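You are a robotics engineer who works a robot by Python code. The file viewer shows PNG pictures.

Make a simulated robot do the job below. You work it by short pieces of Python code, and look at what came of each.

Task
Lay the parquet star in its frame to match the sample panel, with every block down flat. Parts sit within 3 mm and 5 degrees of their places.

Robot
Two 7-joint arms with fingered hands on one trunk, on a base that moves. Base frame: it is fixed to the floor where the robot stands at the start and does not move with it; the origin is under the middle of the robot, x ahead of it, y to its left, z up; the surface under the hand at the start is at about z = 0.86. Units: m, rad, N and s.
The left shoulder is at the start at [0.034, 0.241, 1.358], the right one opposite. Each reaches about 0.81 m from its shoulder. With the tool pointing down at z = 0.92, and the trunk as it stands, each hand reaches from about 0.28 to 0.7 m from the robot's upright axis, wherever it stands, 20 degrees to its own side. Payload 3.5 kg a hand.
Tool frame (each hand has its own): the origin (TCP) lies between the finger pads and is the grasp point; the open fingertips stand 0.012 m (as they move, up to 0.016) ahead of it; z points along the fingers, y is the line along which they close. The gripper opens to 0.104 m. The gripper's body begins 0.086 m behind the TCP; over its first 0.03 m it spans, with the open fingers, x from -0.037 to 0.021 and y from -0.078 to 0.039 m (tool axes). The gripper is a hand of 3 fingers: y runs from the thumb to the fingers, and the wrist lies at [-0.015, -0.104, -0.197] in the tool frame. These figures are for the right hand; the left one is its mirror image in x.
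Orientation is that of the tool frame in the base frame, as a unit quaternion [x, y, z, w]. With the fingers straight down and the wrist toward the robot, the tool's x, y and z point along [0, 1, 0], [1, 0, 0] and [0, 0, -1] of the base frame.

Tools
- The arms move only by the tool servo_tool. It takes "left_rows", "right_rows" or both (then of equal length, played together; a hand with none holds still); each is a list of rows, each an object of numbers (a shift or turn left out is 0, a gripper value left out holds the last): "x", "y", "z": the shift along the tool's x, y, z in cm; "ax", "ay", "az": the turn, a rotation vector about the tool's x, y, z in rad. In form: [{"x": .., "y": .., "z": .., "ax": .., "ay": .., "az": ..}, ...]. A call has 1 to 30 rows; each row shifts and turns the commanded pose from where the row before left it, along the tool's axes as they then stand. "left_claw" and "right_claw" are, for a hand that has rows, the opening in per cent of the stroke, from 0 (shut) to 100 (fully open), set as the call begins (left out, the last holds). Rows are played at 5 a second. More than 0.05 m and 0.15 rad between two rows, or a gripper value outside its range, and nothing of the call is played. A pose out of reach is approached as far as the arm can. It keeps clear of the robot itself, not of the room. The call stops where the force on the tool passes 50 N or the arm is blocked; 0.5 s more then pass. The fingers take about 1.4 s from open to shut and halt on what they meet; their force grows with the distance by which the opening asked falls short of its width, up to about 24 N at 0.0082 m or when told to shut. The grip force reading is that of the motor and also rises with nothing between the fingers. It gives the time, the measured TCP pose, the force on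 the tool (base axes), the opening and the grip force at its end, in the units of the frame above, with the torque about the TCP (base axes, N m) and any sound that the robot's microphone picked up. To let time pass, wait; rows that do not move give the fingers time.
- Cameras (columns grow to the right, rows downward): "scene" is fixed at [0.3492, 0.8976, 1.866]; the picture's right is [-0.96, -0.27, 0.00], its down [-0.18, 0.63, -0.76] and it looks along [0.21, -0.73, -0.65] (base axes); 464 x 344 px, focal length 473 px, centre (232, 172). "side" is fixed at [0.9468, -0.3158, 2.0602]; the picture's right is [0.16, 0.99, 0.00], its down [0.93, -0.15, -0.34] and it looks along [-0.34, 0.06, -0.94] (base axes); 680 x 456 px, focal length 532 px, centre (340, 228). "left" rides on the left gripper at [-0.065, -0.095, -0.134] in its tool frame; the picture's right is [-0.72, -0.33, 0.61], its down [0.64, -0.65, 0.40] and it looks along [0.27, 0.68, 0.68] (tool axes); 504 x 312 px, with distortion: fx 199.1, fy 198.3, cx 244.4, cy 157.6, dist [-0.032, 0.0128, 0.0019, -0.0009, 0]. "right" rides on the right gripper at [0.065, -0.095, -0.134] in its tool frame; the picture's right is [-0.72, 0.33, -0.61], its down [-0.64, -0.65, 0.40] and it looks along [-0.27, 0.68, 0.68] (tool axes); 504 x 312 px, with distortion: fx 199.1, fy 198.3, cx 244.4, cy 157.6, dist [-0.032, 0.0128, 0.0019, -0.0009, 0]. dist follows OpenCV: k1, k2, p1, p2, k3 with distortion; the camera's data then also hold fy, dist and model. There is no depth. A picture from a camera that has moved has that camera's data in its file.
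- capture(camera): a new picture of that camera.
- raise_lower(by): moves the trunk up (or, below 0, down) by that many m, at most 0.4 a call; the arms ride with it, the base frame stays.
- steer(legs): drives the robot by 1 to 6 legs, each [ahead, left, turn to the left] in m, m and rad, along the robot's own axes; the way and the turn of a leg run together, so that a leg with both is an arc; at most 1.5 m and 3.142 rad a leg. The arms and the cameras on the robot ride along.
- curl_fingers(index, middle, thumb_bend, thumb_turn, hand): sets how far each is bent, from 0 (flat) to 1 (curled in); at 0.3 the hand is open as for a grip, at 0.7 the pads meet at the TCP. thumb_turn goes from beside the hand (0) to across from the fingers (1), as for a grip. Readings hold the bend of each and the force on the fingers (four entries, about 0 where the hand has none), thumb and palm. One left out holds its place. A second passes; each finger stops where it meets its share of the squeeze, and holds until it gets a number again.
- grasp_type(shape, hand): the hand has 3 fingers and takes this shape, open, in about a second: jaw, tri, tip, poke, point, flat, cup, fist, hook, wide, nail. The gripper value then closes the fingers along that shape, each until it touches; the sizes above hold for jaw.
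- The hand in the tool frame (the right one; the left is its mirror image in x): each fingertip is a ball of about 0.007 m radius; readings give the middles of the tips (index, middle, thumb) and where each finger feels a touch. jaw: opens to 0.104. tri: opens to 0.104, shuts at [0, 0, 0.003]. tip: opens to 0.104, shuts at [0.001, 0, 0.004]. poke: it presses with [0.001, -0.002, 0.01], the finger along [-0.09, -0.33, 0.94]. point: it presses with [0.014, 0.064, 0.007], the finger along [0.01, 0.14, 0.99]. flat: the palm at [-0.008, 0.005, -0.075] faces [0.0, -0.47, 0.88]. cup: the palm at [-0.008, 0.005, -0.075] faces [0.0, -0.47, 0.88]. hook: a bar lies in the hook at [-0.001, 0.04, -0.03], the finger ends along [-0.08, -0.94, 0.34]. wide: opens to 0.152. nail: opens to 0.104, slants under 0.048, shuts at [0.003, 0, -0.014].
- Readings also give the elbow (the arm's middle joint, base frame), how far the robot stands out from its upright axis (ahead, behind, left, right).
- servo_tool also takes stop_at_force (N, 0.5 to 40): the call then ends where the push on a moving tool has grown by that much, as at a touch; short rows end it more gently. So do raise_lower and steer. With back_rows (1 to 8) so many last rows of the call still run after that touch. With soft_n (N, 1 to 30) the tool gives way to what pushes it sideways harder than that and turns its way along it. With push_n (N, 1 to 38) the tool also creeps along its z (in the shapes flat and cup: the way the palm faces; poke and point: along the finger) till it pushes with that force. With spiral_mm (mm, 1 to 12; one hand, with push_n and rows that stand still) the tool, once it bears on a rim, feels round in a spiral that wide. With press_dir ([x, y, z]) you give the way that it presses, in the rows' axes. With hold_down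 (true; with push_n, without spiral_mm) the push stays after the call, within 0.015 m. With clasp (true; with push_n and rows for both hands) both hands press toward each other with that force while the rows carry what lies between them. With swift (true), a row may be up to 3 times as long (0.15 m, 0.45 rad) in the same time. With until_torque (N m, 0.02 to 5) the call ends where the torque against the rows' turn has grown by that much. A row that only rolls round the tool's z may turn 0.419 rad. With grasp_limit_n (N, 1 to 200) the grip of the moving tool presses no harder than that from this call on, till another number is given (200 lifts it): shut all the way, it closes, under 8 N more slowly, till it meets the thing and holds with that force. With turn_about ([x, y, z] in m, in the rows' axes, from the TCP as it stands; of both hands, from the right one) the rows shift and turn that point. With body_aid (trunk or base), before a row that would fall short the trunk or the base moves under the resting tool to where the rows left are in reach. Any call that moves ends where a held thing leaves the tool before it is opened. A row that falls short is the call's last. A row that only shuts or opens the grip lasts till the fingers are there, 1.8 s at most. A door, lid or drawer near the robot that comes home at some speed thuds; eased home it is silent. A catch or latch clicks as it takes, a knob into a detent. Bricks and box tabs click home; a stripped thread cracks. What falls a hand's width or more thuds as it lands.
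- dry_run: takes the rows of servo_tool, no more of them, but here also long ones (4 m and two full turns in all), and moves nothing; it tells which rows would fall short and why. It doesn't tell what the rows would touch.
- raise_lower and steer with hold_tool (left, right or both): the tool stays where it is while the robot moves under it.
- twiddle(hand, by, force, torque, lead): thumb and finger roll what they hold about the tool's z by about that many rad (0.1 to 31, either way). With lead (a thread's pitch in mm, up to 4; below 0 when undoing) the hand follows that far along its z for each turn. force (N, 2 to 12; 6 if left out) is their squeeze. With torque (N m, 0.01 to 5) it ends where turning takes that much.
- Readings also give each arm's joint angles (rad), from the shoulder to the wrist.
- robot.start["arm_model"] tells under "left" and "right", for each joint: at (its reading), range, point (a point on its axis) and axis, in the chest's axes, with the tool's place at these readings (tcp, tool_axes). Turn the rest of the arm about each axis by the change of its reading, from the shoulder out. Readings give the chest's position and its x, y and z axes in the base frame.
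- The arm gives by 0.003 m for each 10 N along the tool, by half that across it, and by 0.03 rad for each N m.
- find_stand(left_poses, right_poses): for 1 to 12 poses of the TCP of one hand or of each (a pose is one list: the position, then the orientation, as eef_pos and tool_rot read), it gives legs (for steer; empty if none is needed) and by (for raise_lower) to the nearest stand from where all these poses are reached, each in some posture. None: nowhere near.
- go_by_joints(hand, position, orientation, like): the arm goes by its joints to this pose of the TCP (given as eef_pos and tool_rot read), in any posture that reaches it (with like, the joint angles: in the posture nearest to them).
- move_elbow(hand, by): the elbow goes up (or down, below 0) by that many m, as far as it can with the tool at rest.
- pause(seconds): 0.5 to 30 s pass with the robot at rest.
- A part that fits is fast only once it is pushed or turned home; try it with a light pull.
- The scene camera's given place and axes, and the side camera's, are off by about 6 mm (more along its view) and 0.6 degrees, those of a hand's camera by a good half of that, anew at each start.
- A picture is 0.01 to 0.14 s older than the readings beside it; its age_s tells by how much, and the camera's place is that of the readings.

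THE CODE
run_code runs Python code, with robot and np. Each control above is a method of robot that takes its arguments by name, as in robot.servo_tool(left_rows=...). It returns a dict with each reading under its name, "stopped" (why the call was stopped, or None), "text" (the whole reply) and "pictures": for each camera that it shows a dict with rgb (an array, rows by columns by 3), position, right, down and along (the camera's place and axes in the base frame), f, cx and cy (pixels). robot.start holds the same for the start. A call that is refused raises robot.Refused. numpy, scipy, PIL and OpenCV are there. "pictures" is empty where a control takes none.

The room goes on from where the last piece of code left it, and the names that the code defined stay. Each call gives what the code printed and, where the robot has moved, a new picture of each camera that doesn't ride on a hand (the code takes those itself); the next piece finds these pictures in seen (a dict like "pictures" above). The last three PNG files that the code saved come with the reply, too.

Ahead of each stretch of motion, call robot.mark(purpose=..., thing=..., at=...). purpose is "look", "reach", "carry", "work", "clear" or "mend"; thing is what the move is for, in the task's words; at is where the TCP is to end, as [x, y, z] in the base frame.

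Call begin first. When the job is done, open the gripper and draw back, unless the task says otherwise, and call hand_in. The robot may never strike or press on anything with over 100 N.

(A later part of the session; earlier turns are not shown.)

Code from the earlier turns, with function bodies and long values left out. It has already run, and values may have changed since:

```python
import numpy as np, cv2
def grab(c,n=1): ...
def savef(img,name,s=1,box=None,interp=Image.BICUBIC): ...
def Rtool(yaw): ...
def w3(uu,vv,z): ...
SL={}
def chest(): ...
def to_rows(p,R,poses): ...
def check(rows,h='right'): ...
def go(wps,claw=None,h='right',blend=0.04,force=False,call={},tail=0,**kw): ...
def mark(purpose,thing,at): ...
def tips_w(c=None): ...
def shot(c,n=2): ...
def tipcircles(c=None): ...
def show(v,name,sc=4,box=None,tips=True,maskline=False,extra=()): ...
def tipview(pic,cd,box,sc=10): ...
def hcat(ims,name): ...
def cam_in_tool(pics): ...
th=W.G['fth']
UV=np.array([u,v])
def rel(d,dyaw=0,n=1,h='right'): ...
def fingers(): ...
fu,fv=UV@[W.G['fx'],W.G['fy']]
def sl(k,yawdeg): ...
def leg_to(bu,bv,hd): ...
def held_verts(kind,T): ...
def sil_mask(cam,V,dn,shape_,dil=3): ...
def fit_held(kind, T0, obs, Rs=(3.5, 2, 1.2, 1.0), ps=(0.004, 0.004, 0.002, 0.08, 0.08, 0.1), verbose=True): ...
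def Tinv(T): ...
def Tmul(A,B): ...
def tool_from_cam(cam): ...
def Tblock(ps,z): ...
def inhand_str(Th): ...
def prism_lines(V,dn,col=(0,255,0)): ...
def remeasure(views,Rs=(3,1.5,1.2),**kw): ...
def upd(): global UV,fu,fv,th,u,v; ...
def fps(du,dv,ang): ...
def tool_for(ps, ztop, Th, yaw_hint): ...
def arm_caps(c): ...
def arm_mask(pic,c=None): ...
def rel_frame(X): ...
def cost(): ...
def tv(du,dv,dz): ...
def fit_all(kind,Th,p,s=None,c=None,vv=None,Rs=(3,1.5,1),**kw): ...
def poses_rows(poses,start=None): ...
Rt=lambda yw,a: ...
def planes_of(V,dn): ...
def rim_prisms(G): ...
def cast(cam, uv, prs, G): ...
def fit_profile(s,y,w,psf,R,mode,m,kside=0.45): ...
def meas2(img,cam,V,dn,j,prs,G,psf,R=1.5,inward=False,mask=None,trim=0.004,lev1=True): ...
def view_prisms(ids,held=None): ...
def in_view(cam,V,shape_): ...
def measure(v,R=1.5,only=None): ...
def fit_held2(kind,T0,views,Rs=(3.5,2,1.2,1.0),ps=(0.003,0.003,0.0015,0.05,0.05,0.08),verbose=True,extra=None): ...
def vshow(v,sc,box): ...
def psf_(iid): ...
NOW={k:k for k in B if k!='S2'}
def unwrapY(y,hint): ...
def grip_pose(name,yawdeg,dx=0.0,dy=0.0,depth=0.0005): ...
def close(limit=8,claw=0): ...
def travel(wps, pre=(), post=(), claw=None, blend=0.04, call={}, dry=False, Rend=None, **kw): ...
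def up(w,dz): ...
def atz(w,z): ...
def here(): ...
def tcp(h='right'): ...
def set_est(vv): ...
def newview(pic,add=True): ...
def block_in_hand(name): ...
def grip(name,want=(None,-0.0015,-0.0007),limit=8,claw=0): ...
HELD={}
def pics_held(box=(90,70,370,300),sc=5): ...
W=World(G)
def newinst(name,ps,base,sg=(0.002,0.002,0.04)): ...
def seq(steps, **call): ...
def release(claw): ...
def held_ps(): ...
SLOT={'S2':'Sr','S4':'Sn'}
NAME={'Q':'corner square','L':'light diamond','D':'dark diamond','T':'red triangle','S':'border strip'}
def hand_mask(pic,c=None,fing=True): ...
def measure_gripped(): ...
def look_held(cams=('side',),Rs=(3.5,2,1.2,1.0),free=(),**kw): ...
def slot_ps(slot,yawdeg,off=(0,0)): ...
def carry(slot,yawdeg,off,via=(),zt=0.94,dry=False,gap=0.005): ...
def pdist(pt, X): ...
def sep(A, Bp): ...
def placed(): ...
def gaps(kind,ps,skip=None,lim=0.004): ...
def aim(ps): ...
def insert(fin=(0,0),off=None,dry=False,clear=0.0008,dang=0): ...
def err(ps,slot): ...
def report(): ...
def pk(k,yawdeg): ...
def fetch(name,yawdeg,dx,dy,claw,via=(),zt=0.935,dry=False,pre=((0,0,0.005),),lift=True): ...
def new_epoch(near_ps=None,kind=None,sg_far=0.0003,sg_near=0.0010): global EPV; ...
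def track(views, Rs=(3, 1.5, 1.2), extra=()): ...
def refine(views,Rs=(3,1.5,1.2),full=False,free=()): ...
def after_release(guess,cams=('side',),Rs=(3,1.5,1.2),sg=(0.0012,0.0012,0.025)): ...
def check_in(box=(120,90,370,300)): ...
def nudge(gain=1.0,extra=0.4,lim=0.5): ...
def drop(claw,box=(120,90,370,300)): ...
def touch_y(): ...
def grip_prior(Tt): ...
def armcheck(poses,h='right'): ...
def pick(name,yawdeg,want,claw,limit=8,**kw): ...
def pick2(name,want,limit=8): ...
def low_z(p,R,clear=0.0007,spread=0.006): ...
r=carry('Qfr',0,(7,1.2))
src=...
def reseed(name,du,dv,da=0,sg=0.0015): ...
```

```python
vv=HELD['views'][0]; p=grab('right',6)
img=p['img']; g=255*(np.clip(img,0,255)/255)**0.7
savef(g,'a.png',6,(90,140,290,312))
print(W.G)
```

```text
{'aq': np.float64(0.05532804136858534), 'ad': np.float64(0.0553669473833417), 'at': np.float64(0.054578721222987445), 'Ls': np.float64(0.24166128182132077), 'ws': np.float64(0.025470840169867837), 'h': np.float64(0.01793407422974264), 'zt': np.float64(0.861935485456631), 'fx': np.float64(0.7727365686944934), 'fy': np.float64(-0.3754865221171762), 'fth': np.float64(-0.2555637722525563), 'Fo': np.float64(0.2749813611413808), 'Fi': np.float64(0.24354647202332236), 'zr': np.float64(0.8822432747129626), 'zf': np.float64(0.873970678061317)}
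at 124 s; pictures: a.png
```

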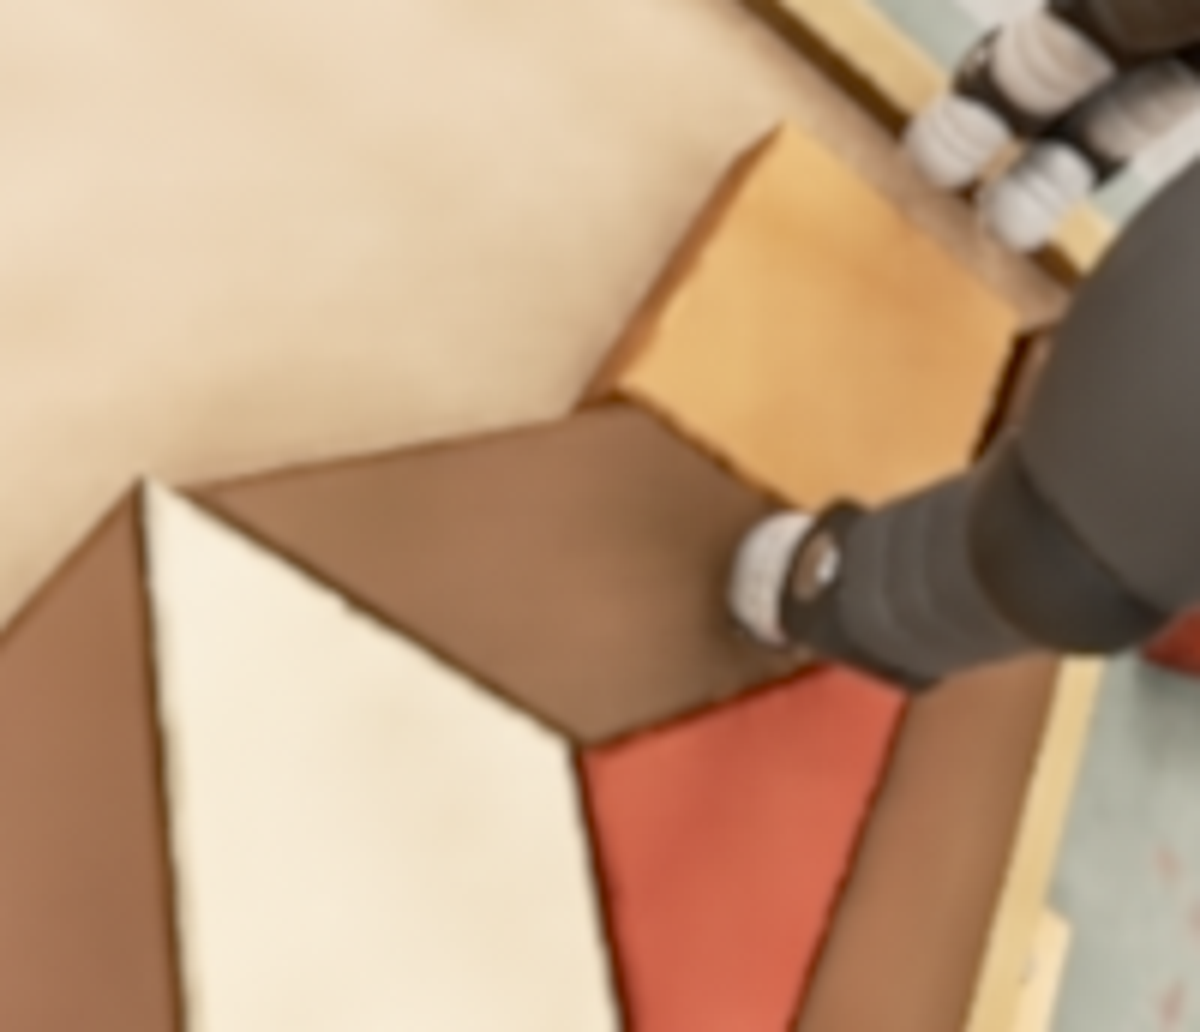

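```python
src='''
def drychain(L,full=False):
    poses=[]; y0=np.degrees(here()[3]-th); p0=tcp()[0]; names=[]
    for nm,uu,vv_,yw in L:
        p=w3(uu,vv_,0.91); n=int(max(1,np.ceil(abs(yw-y0)/100)))
        for i in range(n):
            f=(i+1)/n; poses.append((p0+(p-p0)*f,Rtool(th+np.radians(y0+(yw-y0)*f)))); names.append(nm)
        y0=yw; p0=p
    rows=to_rows(*tcp(),poses); t=robot.dry_run(right_rows=rows)['text']
    print(list(enumerate(names,1))); print('  ',t if full else t.split('\\n')[0][:700])
def B_(n,yw):
    p=UV@W.I[NOW[n]]['ps'][:2]; return (n,p[0],p[1],yw)
def S_(s,yw): return (s,fu+SL[s][1],fv+SL[s][2],yw)
'''
open('lib17.py','a').write(src); exec(src)
drychain([B_('L3',86),S_('d7',45)])
drychain([B_('L1',53),S_('d7',45)])
drychain([B_('L2',63),S_('d7',45)])
drychain([B_('T1',4),S_('Tn',0)])
drychain([B_('L2',63),S_('d7',45),B_('T1',4),S_('Tn',0)])
drychain([B_('L3',86),S_('d7',45),B_('T1',4),S_('Tn',0),B_('L2',63),S_('d3',45),B_('Q1',-4),S_('Qnl',0)])
drychain([B_('L1',53),S_('d7',45),B_('T1',4),S_('Tn',0),B_('L2',63),S_('d3',45),B_('Q1',-4),S_('Qnl',0)])
drychain([B_('T2',-4),S_('Tn',0)])
```

```text
[(1, 'L3'), (2, 'd7')]
   every row is in reach
[(1, 'L1'), (2, 'd7')]
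   right hand would fall short: row 1, 2 (row 1: joint 4 at its end (1 is at the shoulder); short by 0.113 m and 0.192 rad; another posture of the arm reaches the last pose; with body_aid the robot looks for a place from which the rows are in reach)
[(1, 'L2'), (2, 'd7')]
   every row is in reach
[(1, 'T1'), (2, 'Tn')]
   every row is in reach
[(1, 'L2'), (2, 'd7'), (3, 'T1'), (4, 'Tn')]
   every row is in reach
[(1, 'L3'), (2, 'd7'), (3, 'T1'), (4, 'Tn'), (5, 'L2'), (6, 'd3'), (7, 'Q1'), (8, 'Qnl')]
   right hand would fall short: row 7, 8 (row 7: joint 2, 5 at its end (1 is at the shoulder); short by 0.381 m and 0.559 rad; another posture of the arm reaches the last pose; with body_aid the robot looks for a place from which the rows are in reach)
[(1, 'L1'), (2, 'd7'), (3, 'T1'), (4, 'Tn'), (5, 'L2'), (6, 'd3'), (7, 'Q1'), (8, 'Qnl')]
   right hand would fall short: row 1, 2, 7, 8 (row 1: joint 4 at its end (1 is at the shoulder); short by 0.113 m and 0.192 rad; another posture of the arm reaches the last pose; with body_aid the robot looks for a place from which the rows are in reach)
[(1, 'T2'), (2, 'Tn')]
   right hand would fall short: row 1, 2 (row 1: joint 4 at its end (1 is at the shoulder); short by 0.153 m and 0.017 rad; another posture of the arm reaches the last pose; with body_aid the robot looks for a place from which the rows are in reach)
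at 124 s; pictures: scene, side
```

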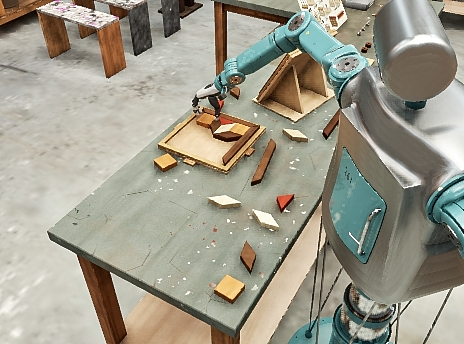

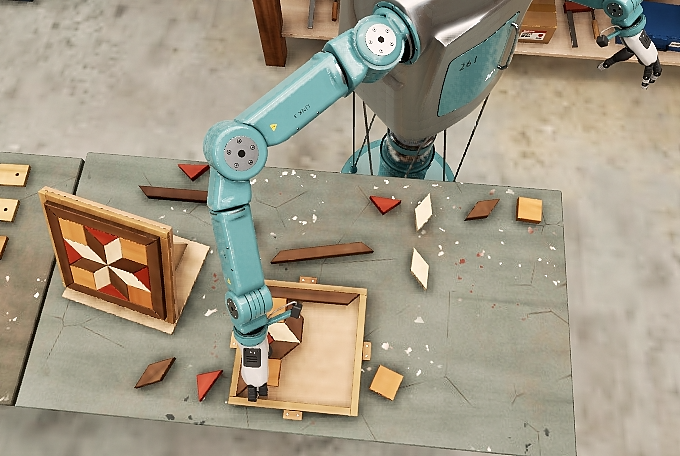

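```python
r=fetch('L3',86,-0.003,0.001,53)
if r is not None or True:
    vshow(HELD['views'][0],5,(130,90,350,300)).save('a.png'); report()
```

```text
t=127.7 stop=None uv=[0.6475 0.0886] z=0.8805 yaw=85.76 tilt=[-0.04 -0.23] F=[-0.3, -0.6, -0.1] gap=0.0560 gf=0.1 elbow=[ 0.619 -0.236  1.247] q=[ 1.06  1.45 -1.72  2.04  1.07 -0.33  0.07]
   rows 16 miss mm [-0.41  0.14  0.23] yaw deg 0.04
   views [('right', 54, 0.09, [0.4, 0.2, 0.6, -0.9, 0.7, -0.6]), ('side', 185, 0.1, '')]
    in hand mm [ 3.9  -1.95  0.92] tilt(x,y) [-0.27  0.03] ang 113.43 z by readings 1.09
   S2 Sr [-0.71 -1.18  0.34] {'Sn': 2.9, 'Qnr': 1.4, 'Tr': 1.1, 'd6': 0.4}
   S4 Sn [-0.76  1.03 -0.21] {'Sr': 2.9, 'Qnr': 0.5, 'd4': -0.2}
   Q2 Qnr [-0.98 -0.72  0.16] {'Sr': 1.4, 'Sn': 0.5, 'd5': 0.4, 'Tr': 0.8}
   D2 d4 [-2.08  2.05  0.43] {'Sn': -0.2, 'd5': 1.2}
   L4 d5 [-1.2   1.79  0.2 ] {'Qnr': 0.4, 'd4': 1.2, 'Tr': 2.0, 'd6': 1.5}
   T3 Tr [-1.53 -0.6   0.16] {'Sr': 1.1, 'Qnr': 0.8, 'd5': 2.0, 'd6': 1.1}
   D3 d6 [-0.07 -1.46  0.31] {'Sr': 0.4, 'd5': 1.5, 'Tr': 1.1, 'Qfr': -1.6}
   Q3 Qfr [-2.03  3.54  0.01] {'d6': -1.6}
at 128 s; pictures: scene, side, a.png
```

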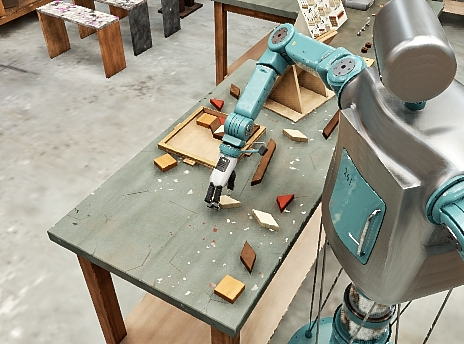

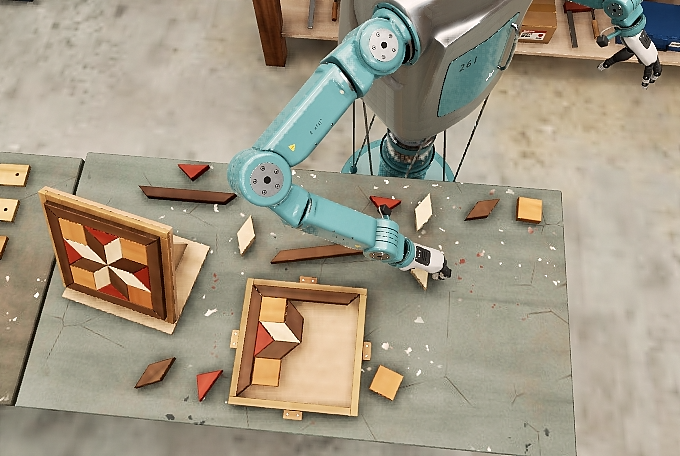

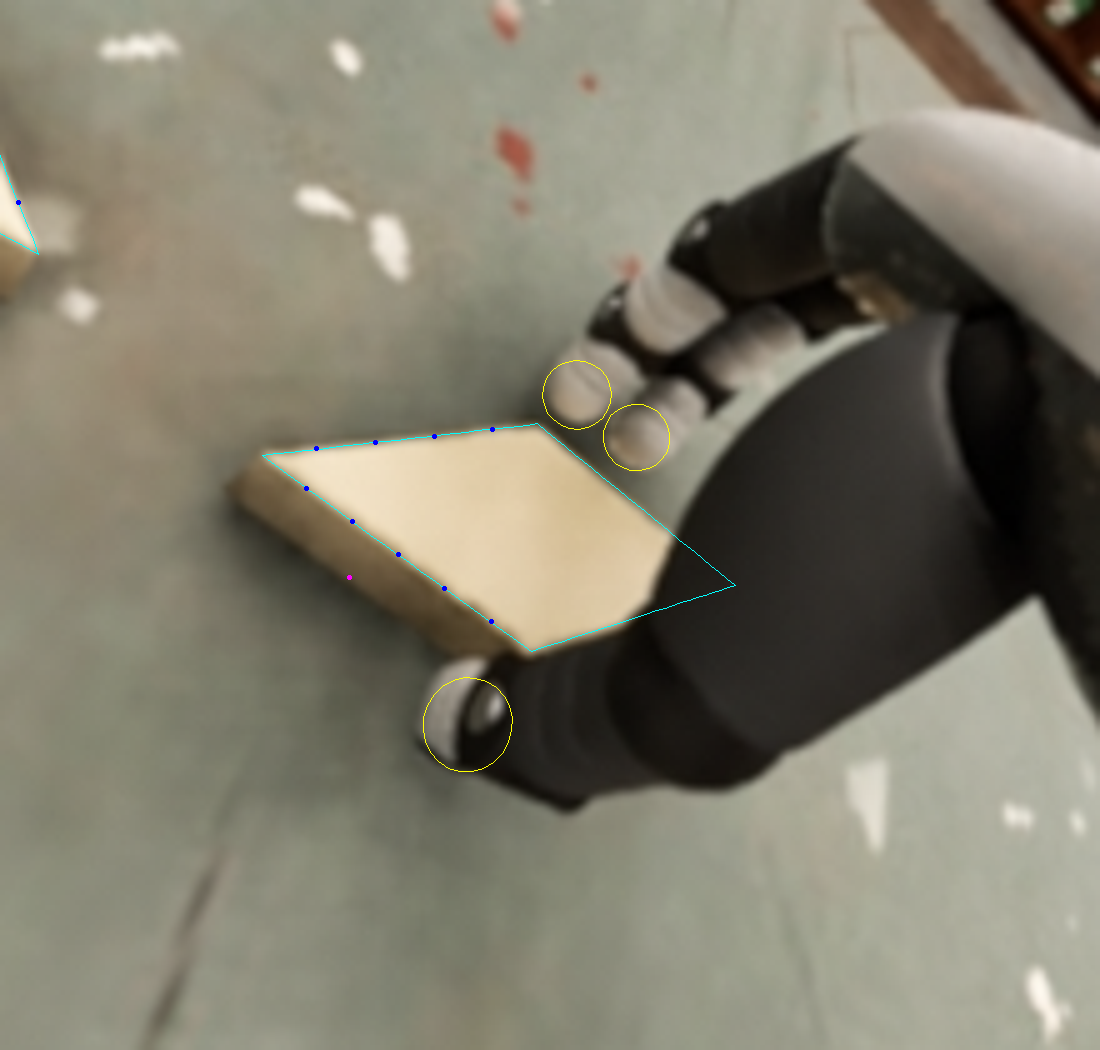

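```python
src='''
def carry(slot,yawdeg,off,via=(),zt=0.94,dry=False,gap=0.005):
    ps=slot_ps(slot,yawdeg,off); hov=tool_for(ps,W.G['zf']+2*W.G['h']+gap,HELD['Th'],th+np.radians(yawdeg)); h0=here(); HELD.update(slot=slot,yaw=yawdeg,off=off); SLOT[HELD['name']]=slot
    if not dry: mark('carry',NAME[HELD['kind']],atz(hov,0.904))
    r=travel([atz(h0,zt)]+list(via)+[atz(hov,zt),hov],pre=[(0,0,0.004)],blend=0.03,ease_end=(0.15,0.4,0.75),dry=dry)
    if r is not None: fingers(); HELD['hov']=hov; HELD['miss']=UV@(tcp()[0]-hov[:3])[:2]*1000
    return r
def insert(fin=(0,0),off=None,dry=False,clear=0.0007,dang=0,force=3.0):
    off=off or HELD['off']; psA=slot_ps(HELD['slot'],HELD['yaw'],off); psB=slot_ps(HELD['slot'],HELD['yaw'],fin); psA[2]+=np.radians(dang); psB[2]+=np.radians(dang)
    p,R=tcp(); pA,R1,dy=aim(psA); pB,_,_=aim(psB); z=max(low_z(pA,R1,clear),low_z(pB,R1,clear),low_z((pA+pB)/2,R1,clear)); dz=(z-p[2])*1000
    a=UV@(pA-p)[:2]*1000; b=UV@(pB-pA)[:2]*1000; ms=np.clip(0.35*HELD['miss']+0.25*(UV@(p-HELD['hov'][:3])[:2]*1000),-1,1)
    print('   fix',a.round(2),'slack',ms.round(2),'yaw %.2f down %.1f'%(dy,dz),'slide',b.round(1),'gaps on entry',gaps(HELD['kind'],psA),'at the end',gaps(HELD['kind'],psB))
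    if dry: return
    a=a+ms; b=b*(1+0.5/max(np.linalg.norm(b),1e-6)) if np.linalg.norm(b)>1 else b
    n=max(1,int(np.ceil(np.linalg.norm(b)/2.5))); d1=max(dz*0.2,-2); m=max(1,int(np.ceil(abs(dz-d1)/4.9)))
    seq([(a[0],a[1],d1,dy)]+[(0,0,(dz-d1)/m)]*m+[(b[0]/n,b[1]/n,0)]*n,stop_at_force=force); fingers(); HELD['fin']=psB
'''
open('lib17.py','a').write(src); exec(src)
pick2('L3',(0.0029,-0.0012))
for off in [(3,7),(2,7),(1,7),(0,7),(2,8)]:
    print(off,gaps('L',slot_ps('d7',45,off),lim=0.01))
print('fin',gaps('L',slot_ps('d7',45,(0,0))))
carry('d7',45,(2,7),dry=True)
```

```text
S2 Sr [-0.71 -1.18  0.34] {'Sn': 2.9, 'Qnr': 1.4, 'Tr': 1.1, 'd6': 0.4}
   S4 Sn [-0.76  1.03 -0.21] {'Sr': 2.9, 'Qnr': 0.5, 'd4': -0.2}
   Q2 Qnr [-0.98 -0.72  0.16] {'Sr': 1.4, 'Sn': 0.5, 'd5': 0.4, 'Tr': 0.8}
   D2 d4 [-2.08  2.05  0.43] {'Sn': -0.2, 'd5': 1.2}
   L4 d5 [-1.2   1.79  0.2 ] {'Qnr': 0.4, 'd4': 1.2, 'Tr': 2.0, 'd6': 1.5}
   T3 Tr [-1.53 -0.6   0.16] {'Sr': 1.1, 'Qnr': 0.8, 'd5': 2.0, 'd6': 1.1}
   D3 d6 [-0.07 -1.46  0.31] {'Sr': 0.4, 'd5': 1.5, 'Tr': 1.1, 'Qfr': -1.6}
   Q3 Qfr [-2.03  3.54  0.01] {'d6': -1.6}
   before in hand mm [ 3.9  -1.95  0.92] tilt(x,y) [-0.27  0.03] ang 113.43 fix [1.  0.  1.8]
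t=129.4 stop=None uv=[0.6476 0.087 ] z=0.8798 yaw=85.76 tilt=[-0.04 -0.23] F=[0.2, 0.8, 0.3] gap=0.0360 gf=8.4 elbow=[ 0.62  -0.24   1.243] q=[ 1.06  1.45 -1.72  2.04  1.06 -0.32  0.07]
   > right_touch: [[0.0059, 0.0181, 0.004], [-0.0106, 0.0191, 0.0025], [-0.0004, -0.0208, 0.003]]
    ['right_bend: [0.57, 0.57, 0.55, 1.0]', 'right_finger forces: [3.6, 1.7, 0.1, 0.1, 5.4, 0.0]', 'right_fingertips: [[0.0058, 0.0231, 0.0036], [-0.0107, 0.0243, 0.0044], [0.0007, -0.0258, 0.0025]]', 'right_touch: [[0.0059, 0.0181, 0.004], [-0.0106, 0.0191, 0.0025], [-0.0004, -0.0208, 0.003]]']
   views [('right', 54, 0.06, [-0.3, 0.3, 1.5, -2.6, 0.6, 0.0]), ('side', 186, 0.11, '')]
   gripped in hand mm [ 3.53 -1.38 -0.78] tilt(x,y) [-0.31  0.04] ang 113.44
(3, 7) {'d4': 7.7, 'd5': 7.5, 'd6': 8.6, 'Qfr': 4.0}
(2, 7) {'d4': 7.0, 'd5': 6.8, 'd6': 7.9, 'Qfr': 4.0}
(1, 7) {'d4': 6.3, 'd5': 6.1, 'd6': 7.2, 'Qfr': 4.0}
(0, 7) {'d4': 5.6, 'd5': 5.4, 'd6': 6.5, 'Qfr': 4.0}
(2, 8) {'d4': 7.7, 'd5': 7.5, 'd6': 8.6, 'Qfr': 5.0}
fin {'d5': 2.1, 'd6': 1.5, 'Qfr': -3.0}
NOT MOVED: 14 every row is in reach elbow min z 1.246 panel 0.098 ik err 0.0001 elbow end [ 0.6  -0.27  1.27]
at 129 s; pictures: scene, side, b.png, c.png
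```

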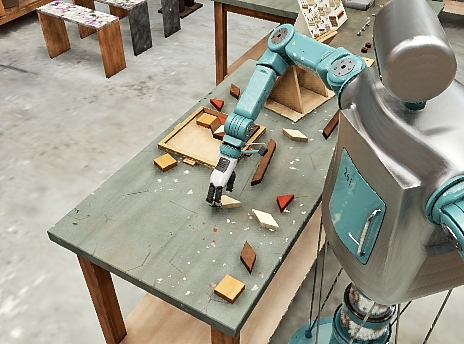

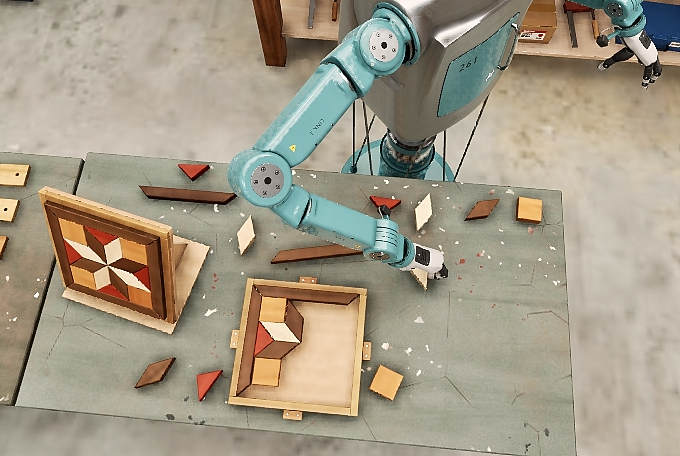

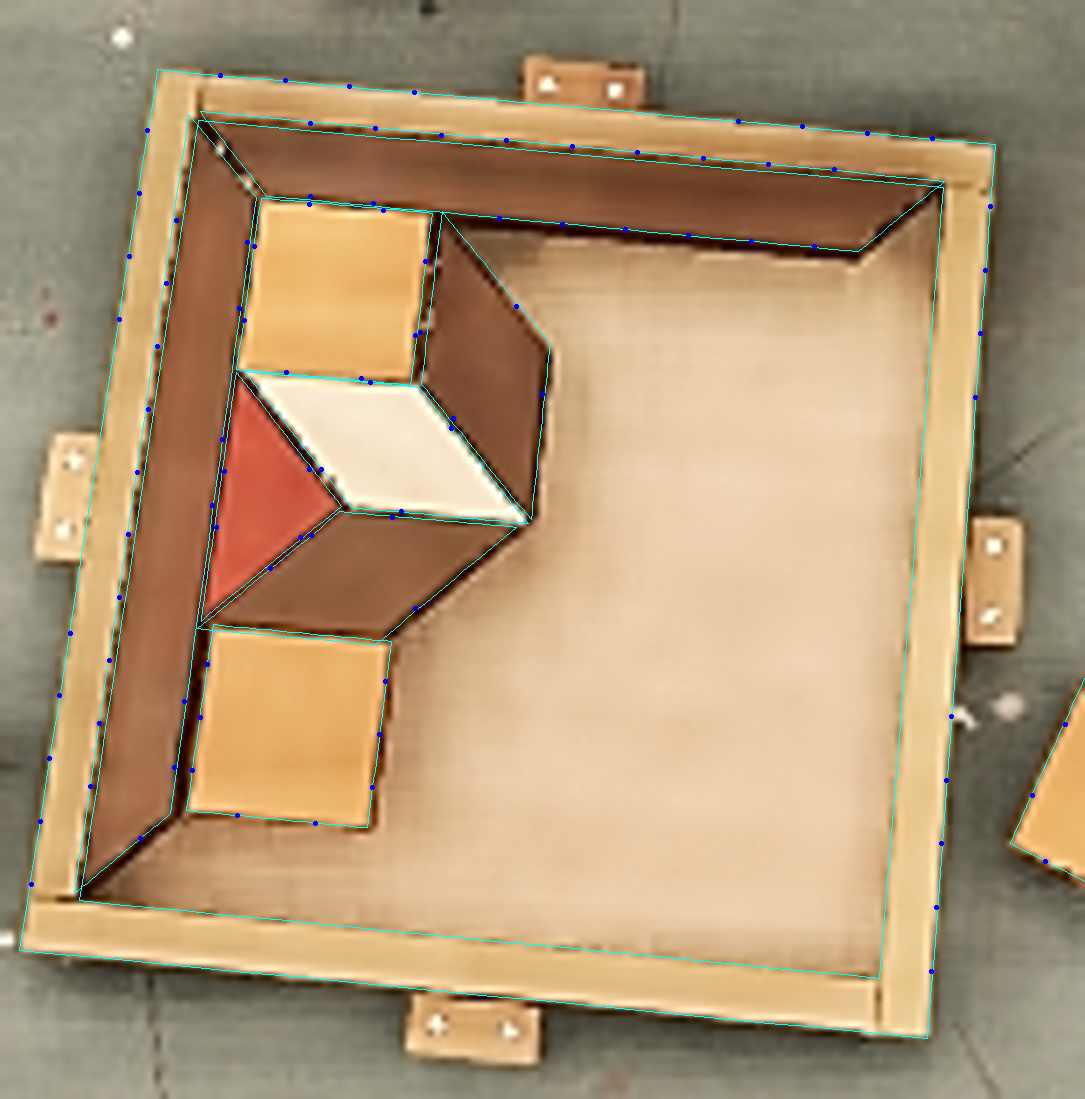

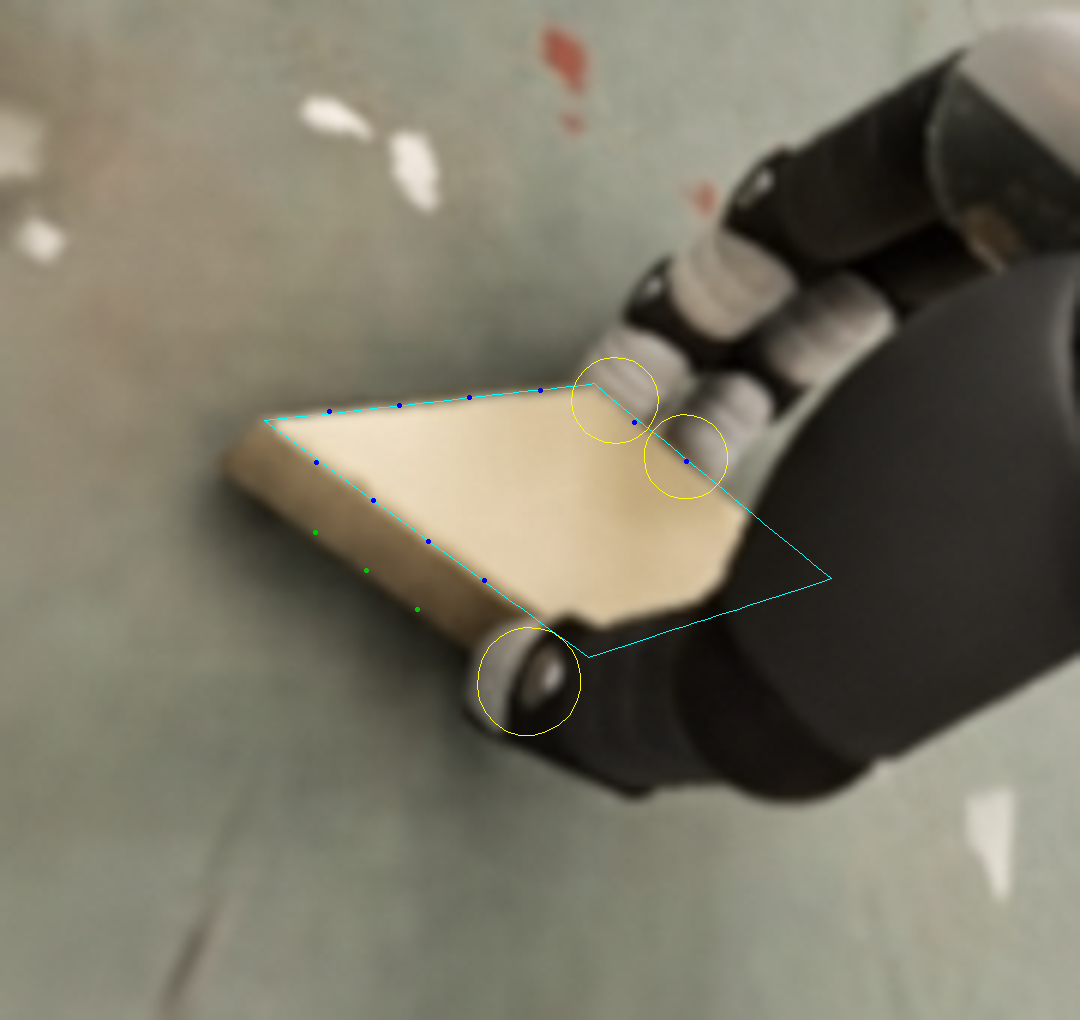

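```python
r=carry('d7',45,(-1,7))
if r is not None:
    T=look_held(); pics_held((120,90,370,300),5); insert(fin=(-0.2,-0.2),dry=True); report()
```

```text
t=132.6 stop=None uv=[ 0.8912 -0.1825] z=0.9116 yaw=43.97 tilt=[0.23 0.4 ] F=[-0.3, -0.1, -0.1] gap=0.0363 gf=7.8 elbow=[ 0.595 -0.269  1.265] q=[ 1.37  1.6  -2.04  1.07  2.77 -0.55 -1.24]
   > right_touch: [[0.0065, 0.0181, 0.0044], [-0.0115, 0.0192, 0.0026], [0.0003, -0.0205, 0.0039]]
   rows 14 miss mm [-1.62  0.19 -2.46] yaw deg -0.09
    ['right_bend: [0.58, 0.57, 0.55, 1.0]', 'right_finger forces: [4.6, 2.4, 0.0, 0.0, 6.9, 0.1]', 'right_fingertips: [[0.0061, 0.0231, 0.0043], [-0.0102, 0.0236, 0.0028], [0.0007, -0.0258, 0.0025]]', 'right_touch: [[0.0065, 0.0181, 0.0044], [-0.0115, 0.0192, 0.0026], [0.0003, -0.0205, 0.0039]]']
   views [('right', 164, 0.15, [1.0, -0.3, -0.6, -0.5, -0.5, -1.6])]
   held n [13] mad 0.79 sd [0.31 0.25 0.46] [0.95 0.67 0.58]
   hand only  in hand mm [ 3.09 -0.48 -0.9 ] tilt(x,y) [0.64 1.9 ] ang 112.99
   held n [13, 0] mad 0.79 sd [0.31 0.25 0.46] [0.95 0.67 0.58]
   all        in hand mm [ 3.09 -0.48 -0.91] tilt(x,y) [0.64 1.91] ang 112.99
   bottom corners (frame mm) [[-0.4, 6.0], [38.4, -33.5], [93.8, -33.9], [54.9, 5.5]] over floor [22.5 22.7 21.4 21.1]
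   fix [-0.01  1.01] slack [-0.73 -0.31] yaw 0.45 down -8.1 slide [ 0.8 -7.2] gaps on entry {'Qfr': 4.0} at the end {'d5': 2.0, 'd6': 1.1, 'Qfr': -3.2}
   S2 Sr [-0.56 -1.26  0.23] {'Sn': 3.0, 'Qnr': 1.1, 'Tr': 1.2, 'd6': 0.8}
   S4 Sn [-0.79  1.03 -0.22] {'Sr': 3.0, 'Qnr': 0.2, 'd4': 0.2}
   Q2 Qnr [-1.11 -0.92  0.45] {'Sr': 1.1, 'Sn': 0.2, 'd4': 3.0, 'd5': 0.4, 'Tr': 0.6}
   D2 d4 [-1.89  1.96  0.85] {'Sn': 0.2, 'Qnr': 3.0, 'd5': 0.9}
   L4 d5 [-1.25  1.86  0.18] {'Qnr': 0.4, 'd4': 0.9, 'Tr': 2.0, 'd6': 1.4}
   T3 Tr [-1.62 -0.59  0.03] {'Sr': 1.2, 'Qnr': 0.6, 'd5': 2.0, 'd6': 1.2}
   D3 d6 [-0.05 -1.3   0.51] {'Sr': 0.8, 'd5': 1.4, 'Tr': 1.2, 'Qfr': -1.7}
   Q3 Qfr [-1.99  3.5   0.14] {'d6': -1.7}
at 133 s; pictures: scene, side, a.png, b.png
```

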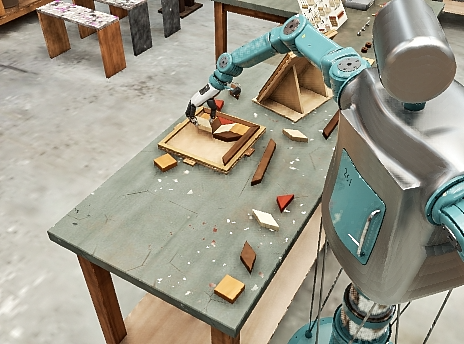

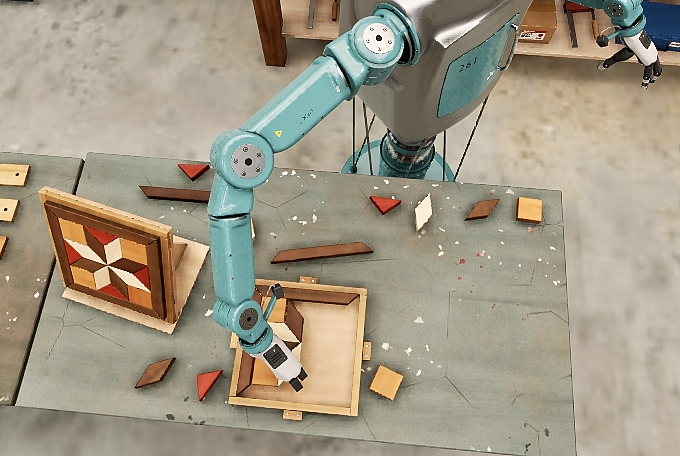

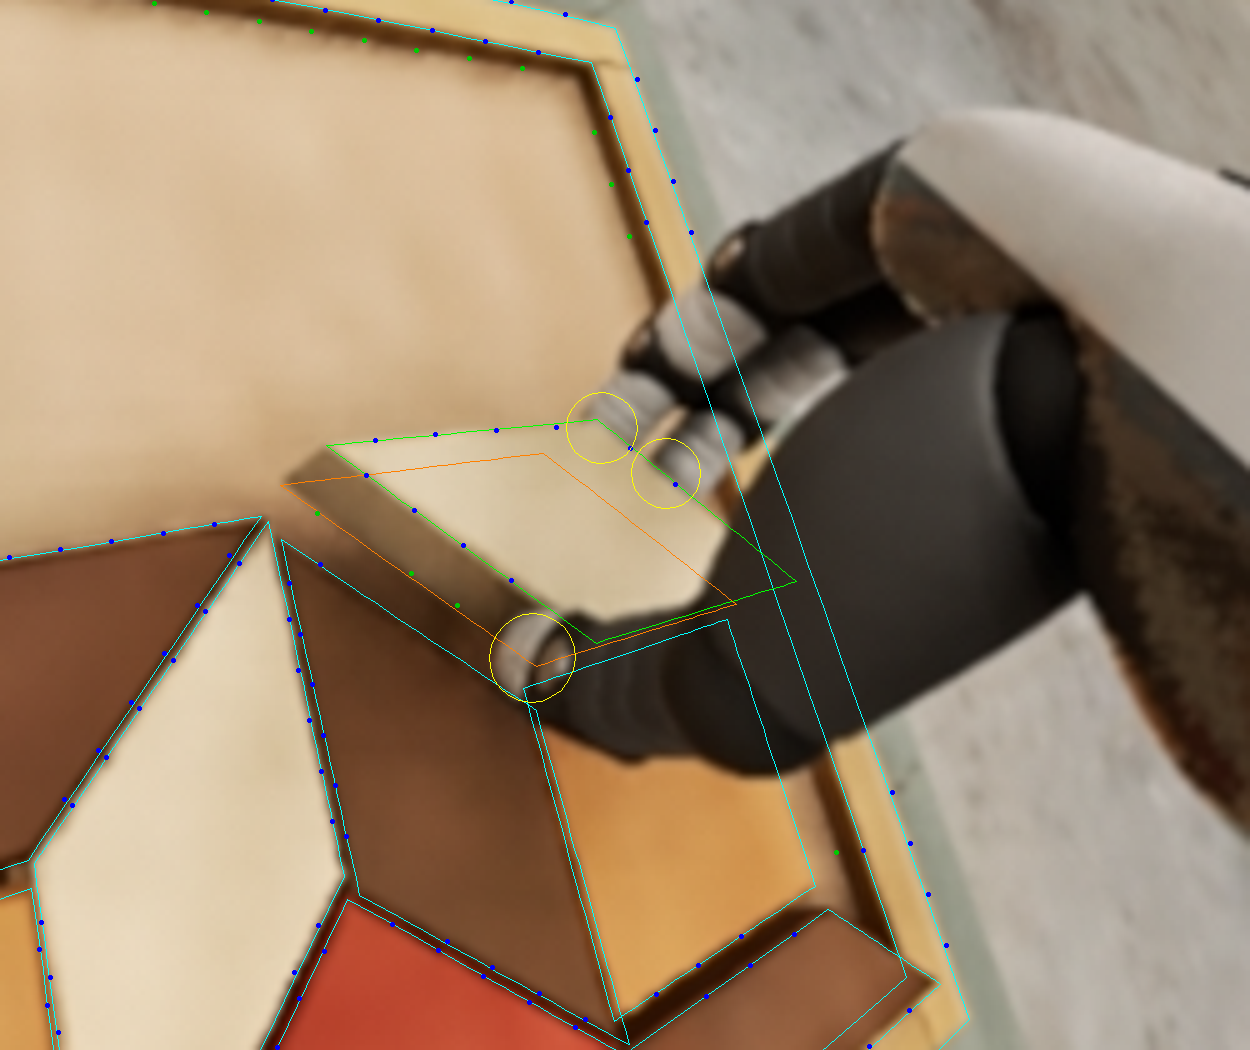

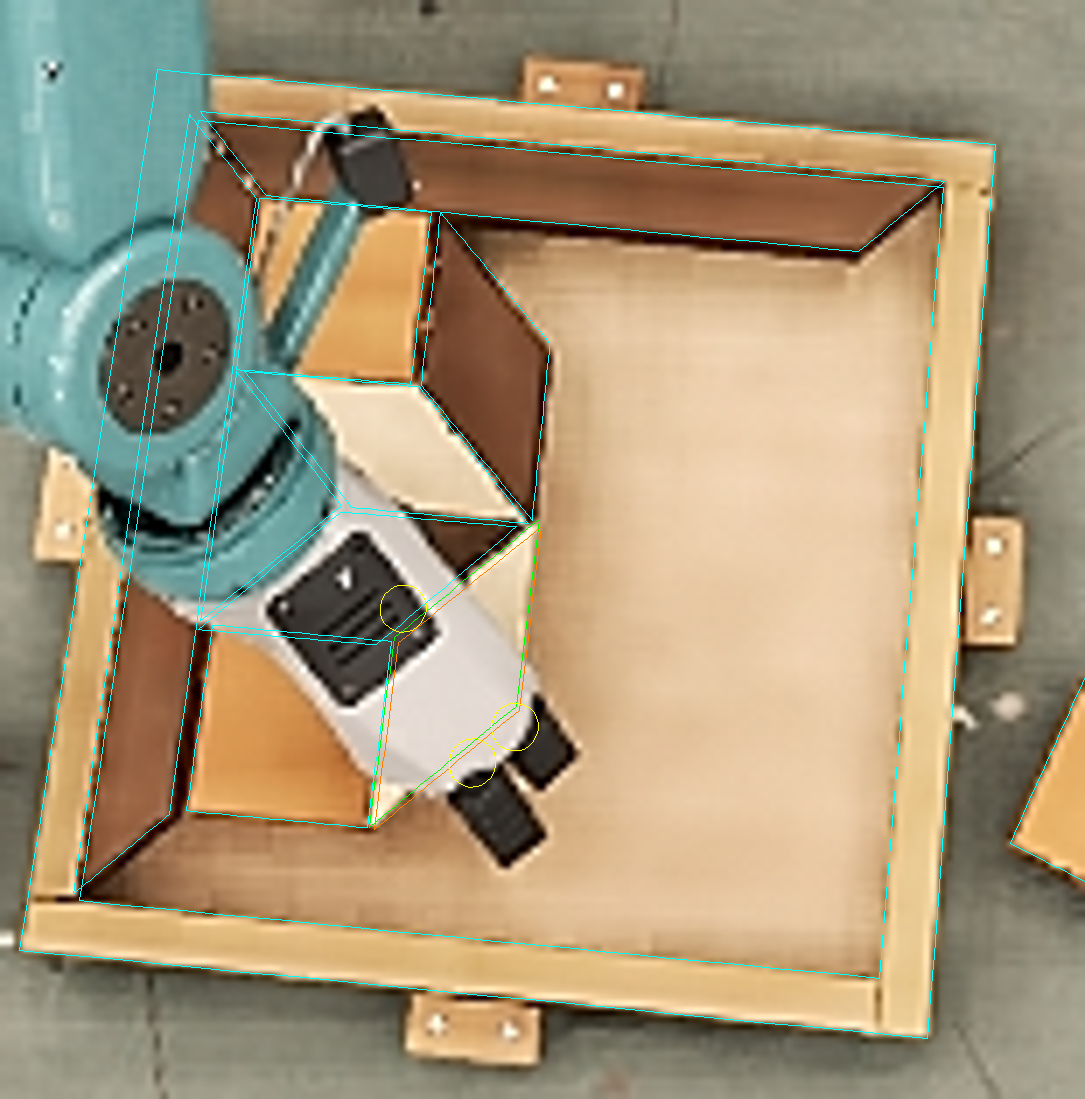

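```python
insert(fin=(-0.4,-0.2),off=(-0.5,7)); reseed('Q3',-1.8,0.8,0); g0=check_in(); report()
```

```text
fix [0.49 1.01] slack [-0.73 -0.31] yaw 0.45 down -8.1 slide [ 0.1 -7.2] gaps on entry {'Qfr': 4.0} at the end {'d5': 1.8, 'd6': 0.9, 'Qfr': -3.2}
t=135.3 stop=None uv=[ 0.8914 -0.1889] z=0.9050 yaw=44.49 tilt=[-0.13  0.47] F=[0.1, 0.3, 0.3] gap=0.0363 gf=8.3 elbow=[ 0.599 -0.265  1.265] q=[ 1.3   1.57 -2.02  1.03  2.88 -0.56 -1.34]
   > right_touch: [[0.0059, 0.0182, 0.004], [-0.0107, 0.0198, 0.0034], [0.0003, -0.0214, 0.0033]]
    ['right_bend: [0.58, 0.57, 0.55, 1.0]', 'right_finger forces: [4.6, 2.5, 0.0, 0.1, 7.0, 0.0]', 'right_fingertips: [[0.0061, 0.0231, 0.0043], [-0.0106, 0.0237, 0.0042], [0.0007, -0.0258, 0.0025]]', 'right_touch: [[0.0059, 0.0182, 0.004], [-0.0107, 0.0198, 0.0034], [0.0003, -0.0214, 0.0033]]']
   views [('right', 177, 0.14, [-0.0, -0.2, 0.9, -1.4, -0.6, -1.2])]
   held n [10] mad 0.44 sd [0.32 0.23 0.44] [0.94 0.81 0.55]
   hand only  in hand mm [ 3.07 -0.71 -1.  ] tilt(x,y) [0.45 1.92] ang 112.76
   held n [10, 0] mad 0.43 sd [0.32 0.23 0.44] [0.94 0.81 0.55]
   all        in hand mm [ 3.07 -0.71 -1.  ] tilt(x,y) [0.43 1.91] ang 112.77
   bottom corners (frame mm) [[-0.5, 0.1], [38.5, -39.2], [93.9, -39.4], [54.9, -0.1]] over floor [14.2 14.5 13.  12.7]
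   now [-0.85  0.43 -0.24] wanted [-0.4 -0.2  0. ] {'d4': 3.5, 'd5': 1.7, 'd6': 1.1, 'Qfr': -0.2}
   S2 Sr [-0.56 -1.3   0.25] {'Qnr': 1.3, 'Tr': 1.2, 'd6': 1.2, 'Qfr': 2.4}
   S4 Sn [-0.79  1.03 -0.22] {'Qnr': -0.1, 'd4': 0.1}
   Q2 Qnr [-1.45 -0.78  0.44] {'Sr': 1.3, 'Sn': -0.1, 'd4': 2.4, 'd5': 0.6, 'Tr': 0.7}
   D2 d4 [-2.03  1.83  1.21] {'Sn': 0.1, 'Qnr': 2.4, 'd5': 0.7}
   L4 d5 [-1.5   1.82  0.31] {'Qnr': 0.6, 'd4': 0.7, 'Tr': 2.0, 'd6': 1.4}
   T3 Tr [-1.92 -0.76  0.14] {'Sr': 1.2, 'Qnr': 0.7, 'd5': 2.0, 'd6': 1.6, 'Qfr': 1.8}
   D3 d6 [-0.53 -0.84  0.21] {'Sr': 1.2, 'd5': 1.4, 'Tr': 1.6, 'Qfr': -1.1}
   Q3 Qfr [-2.05  0.82  0.33] {'Sr': 2.4, 'Tr': 1.8, 'd6': -1.1}
at 135 s; pictures: scene, side, a.png, b.png
```

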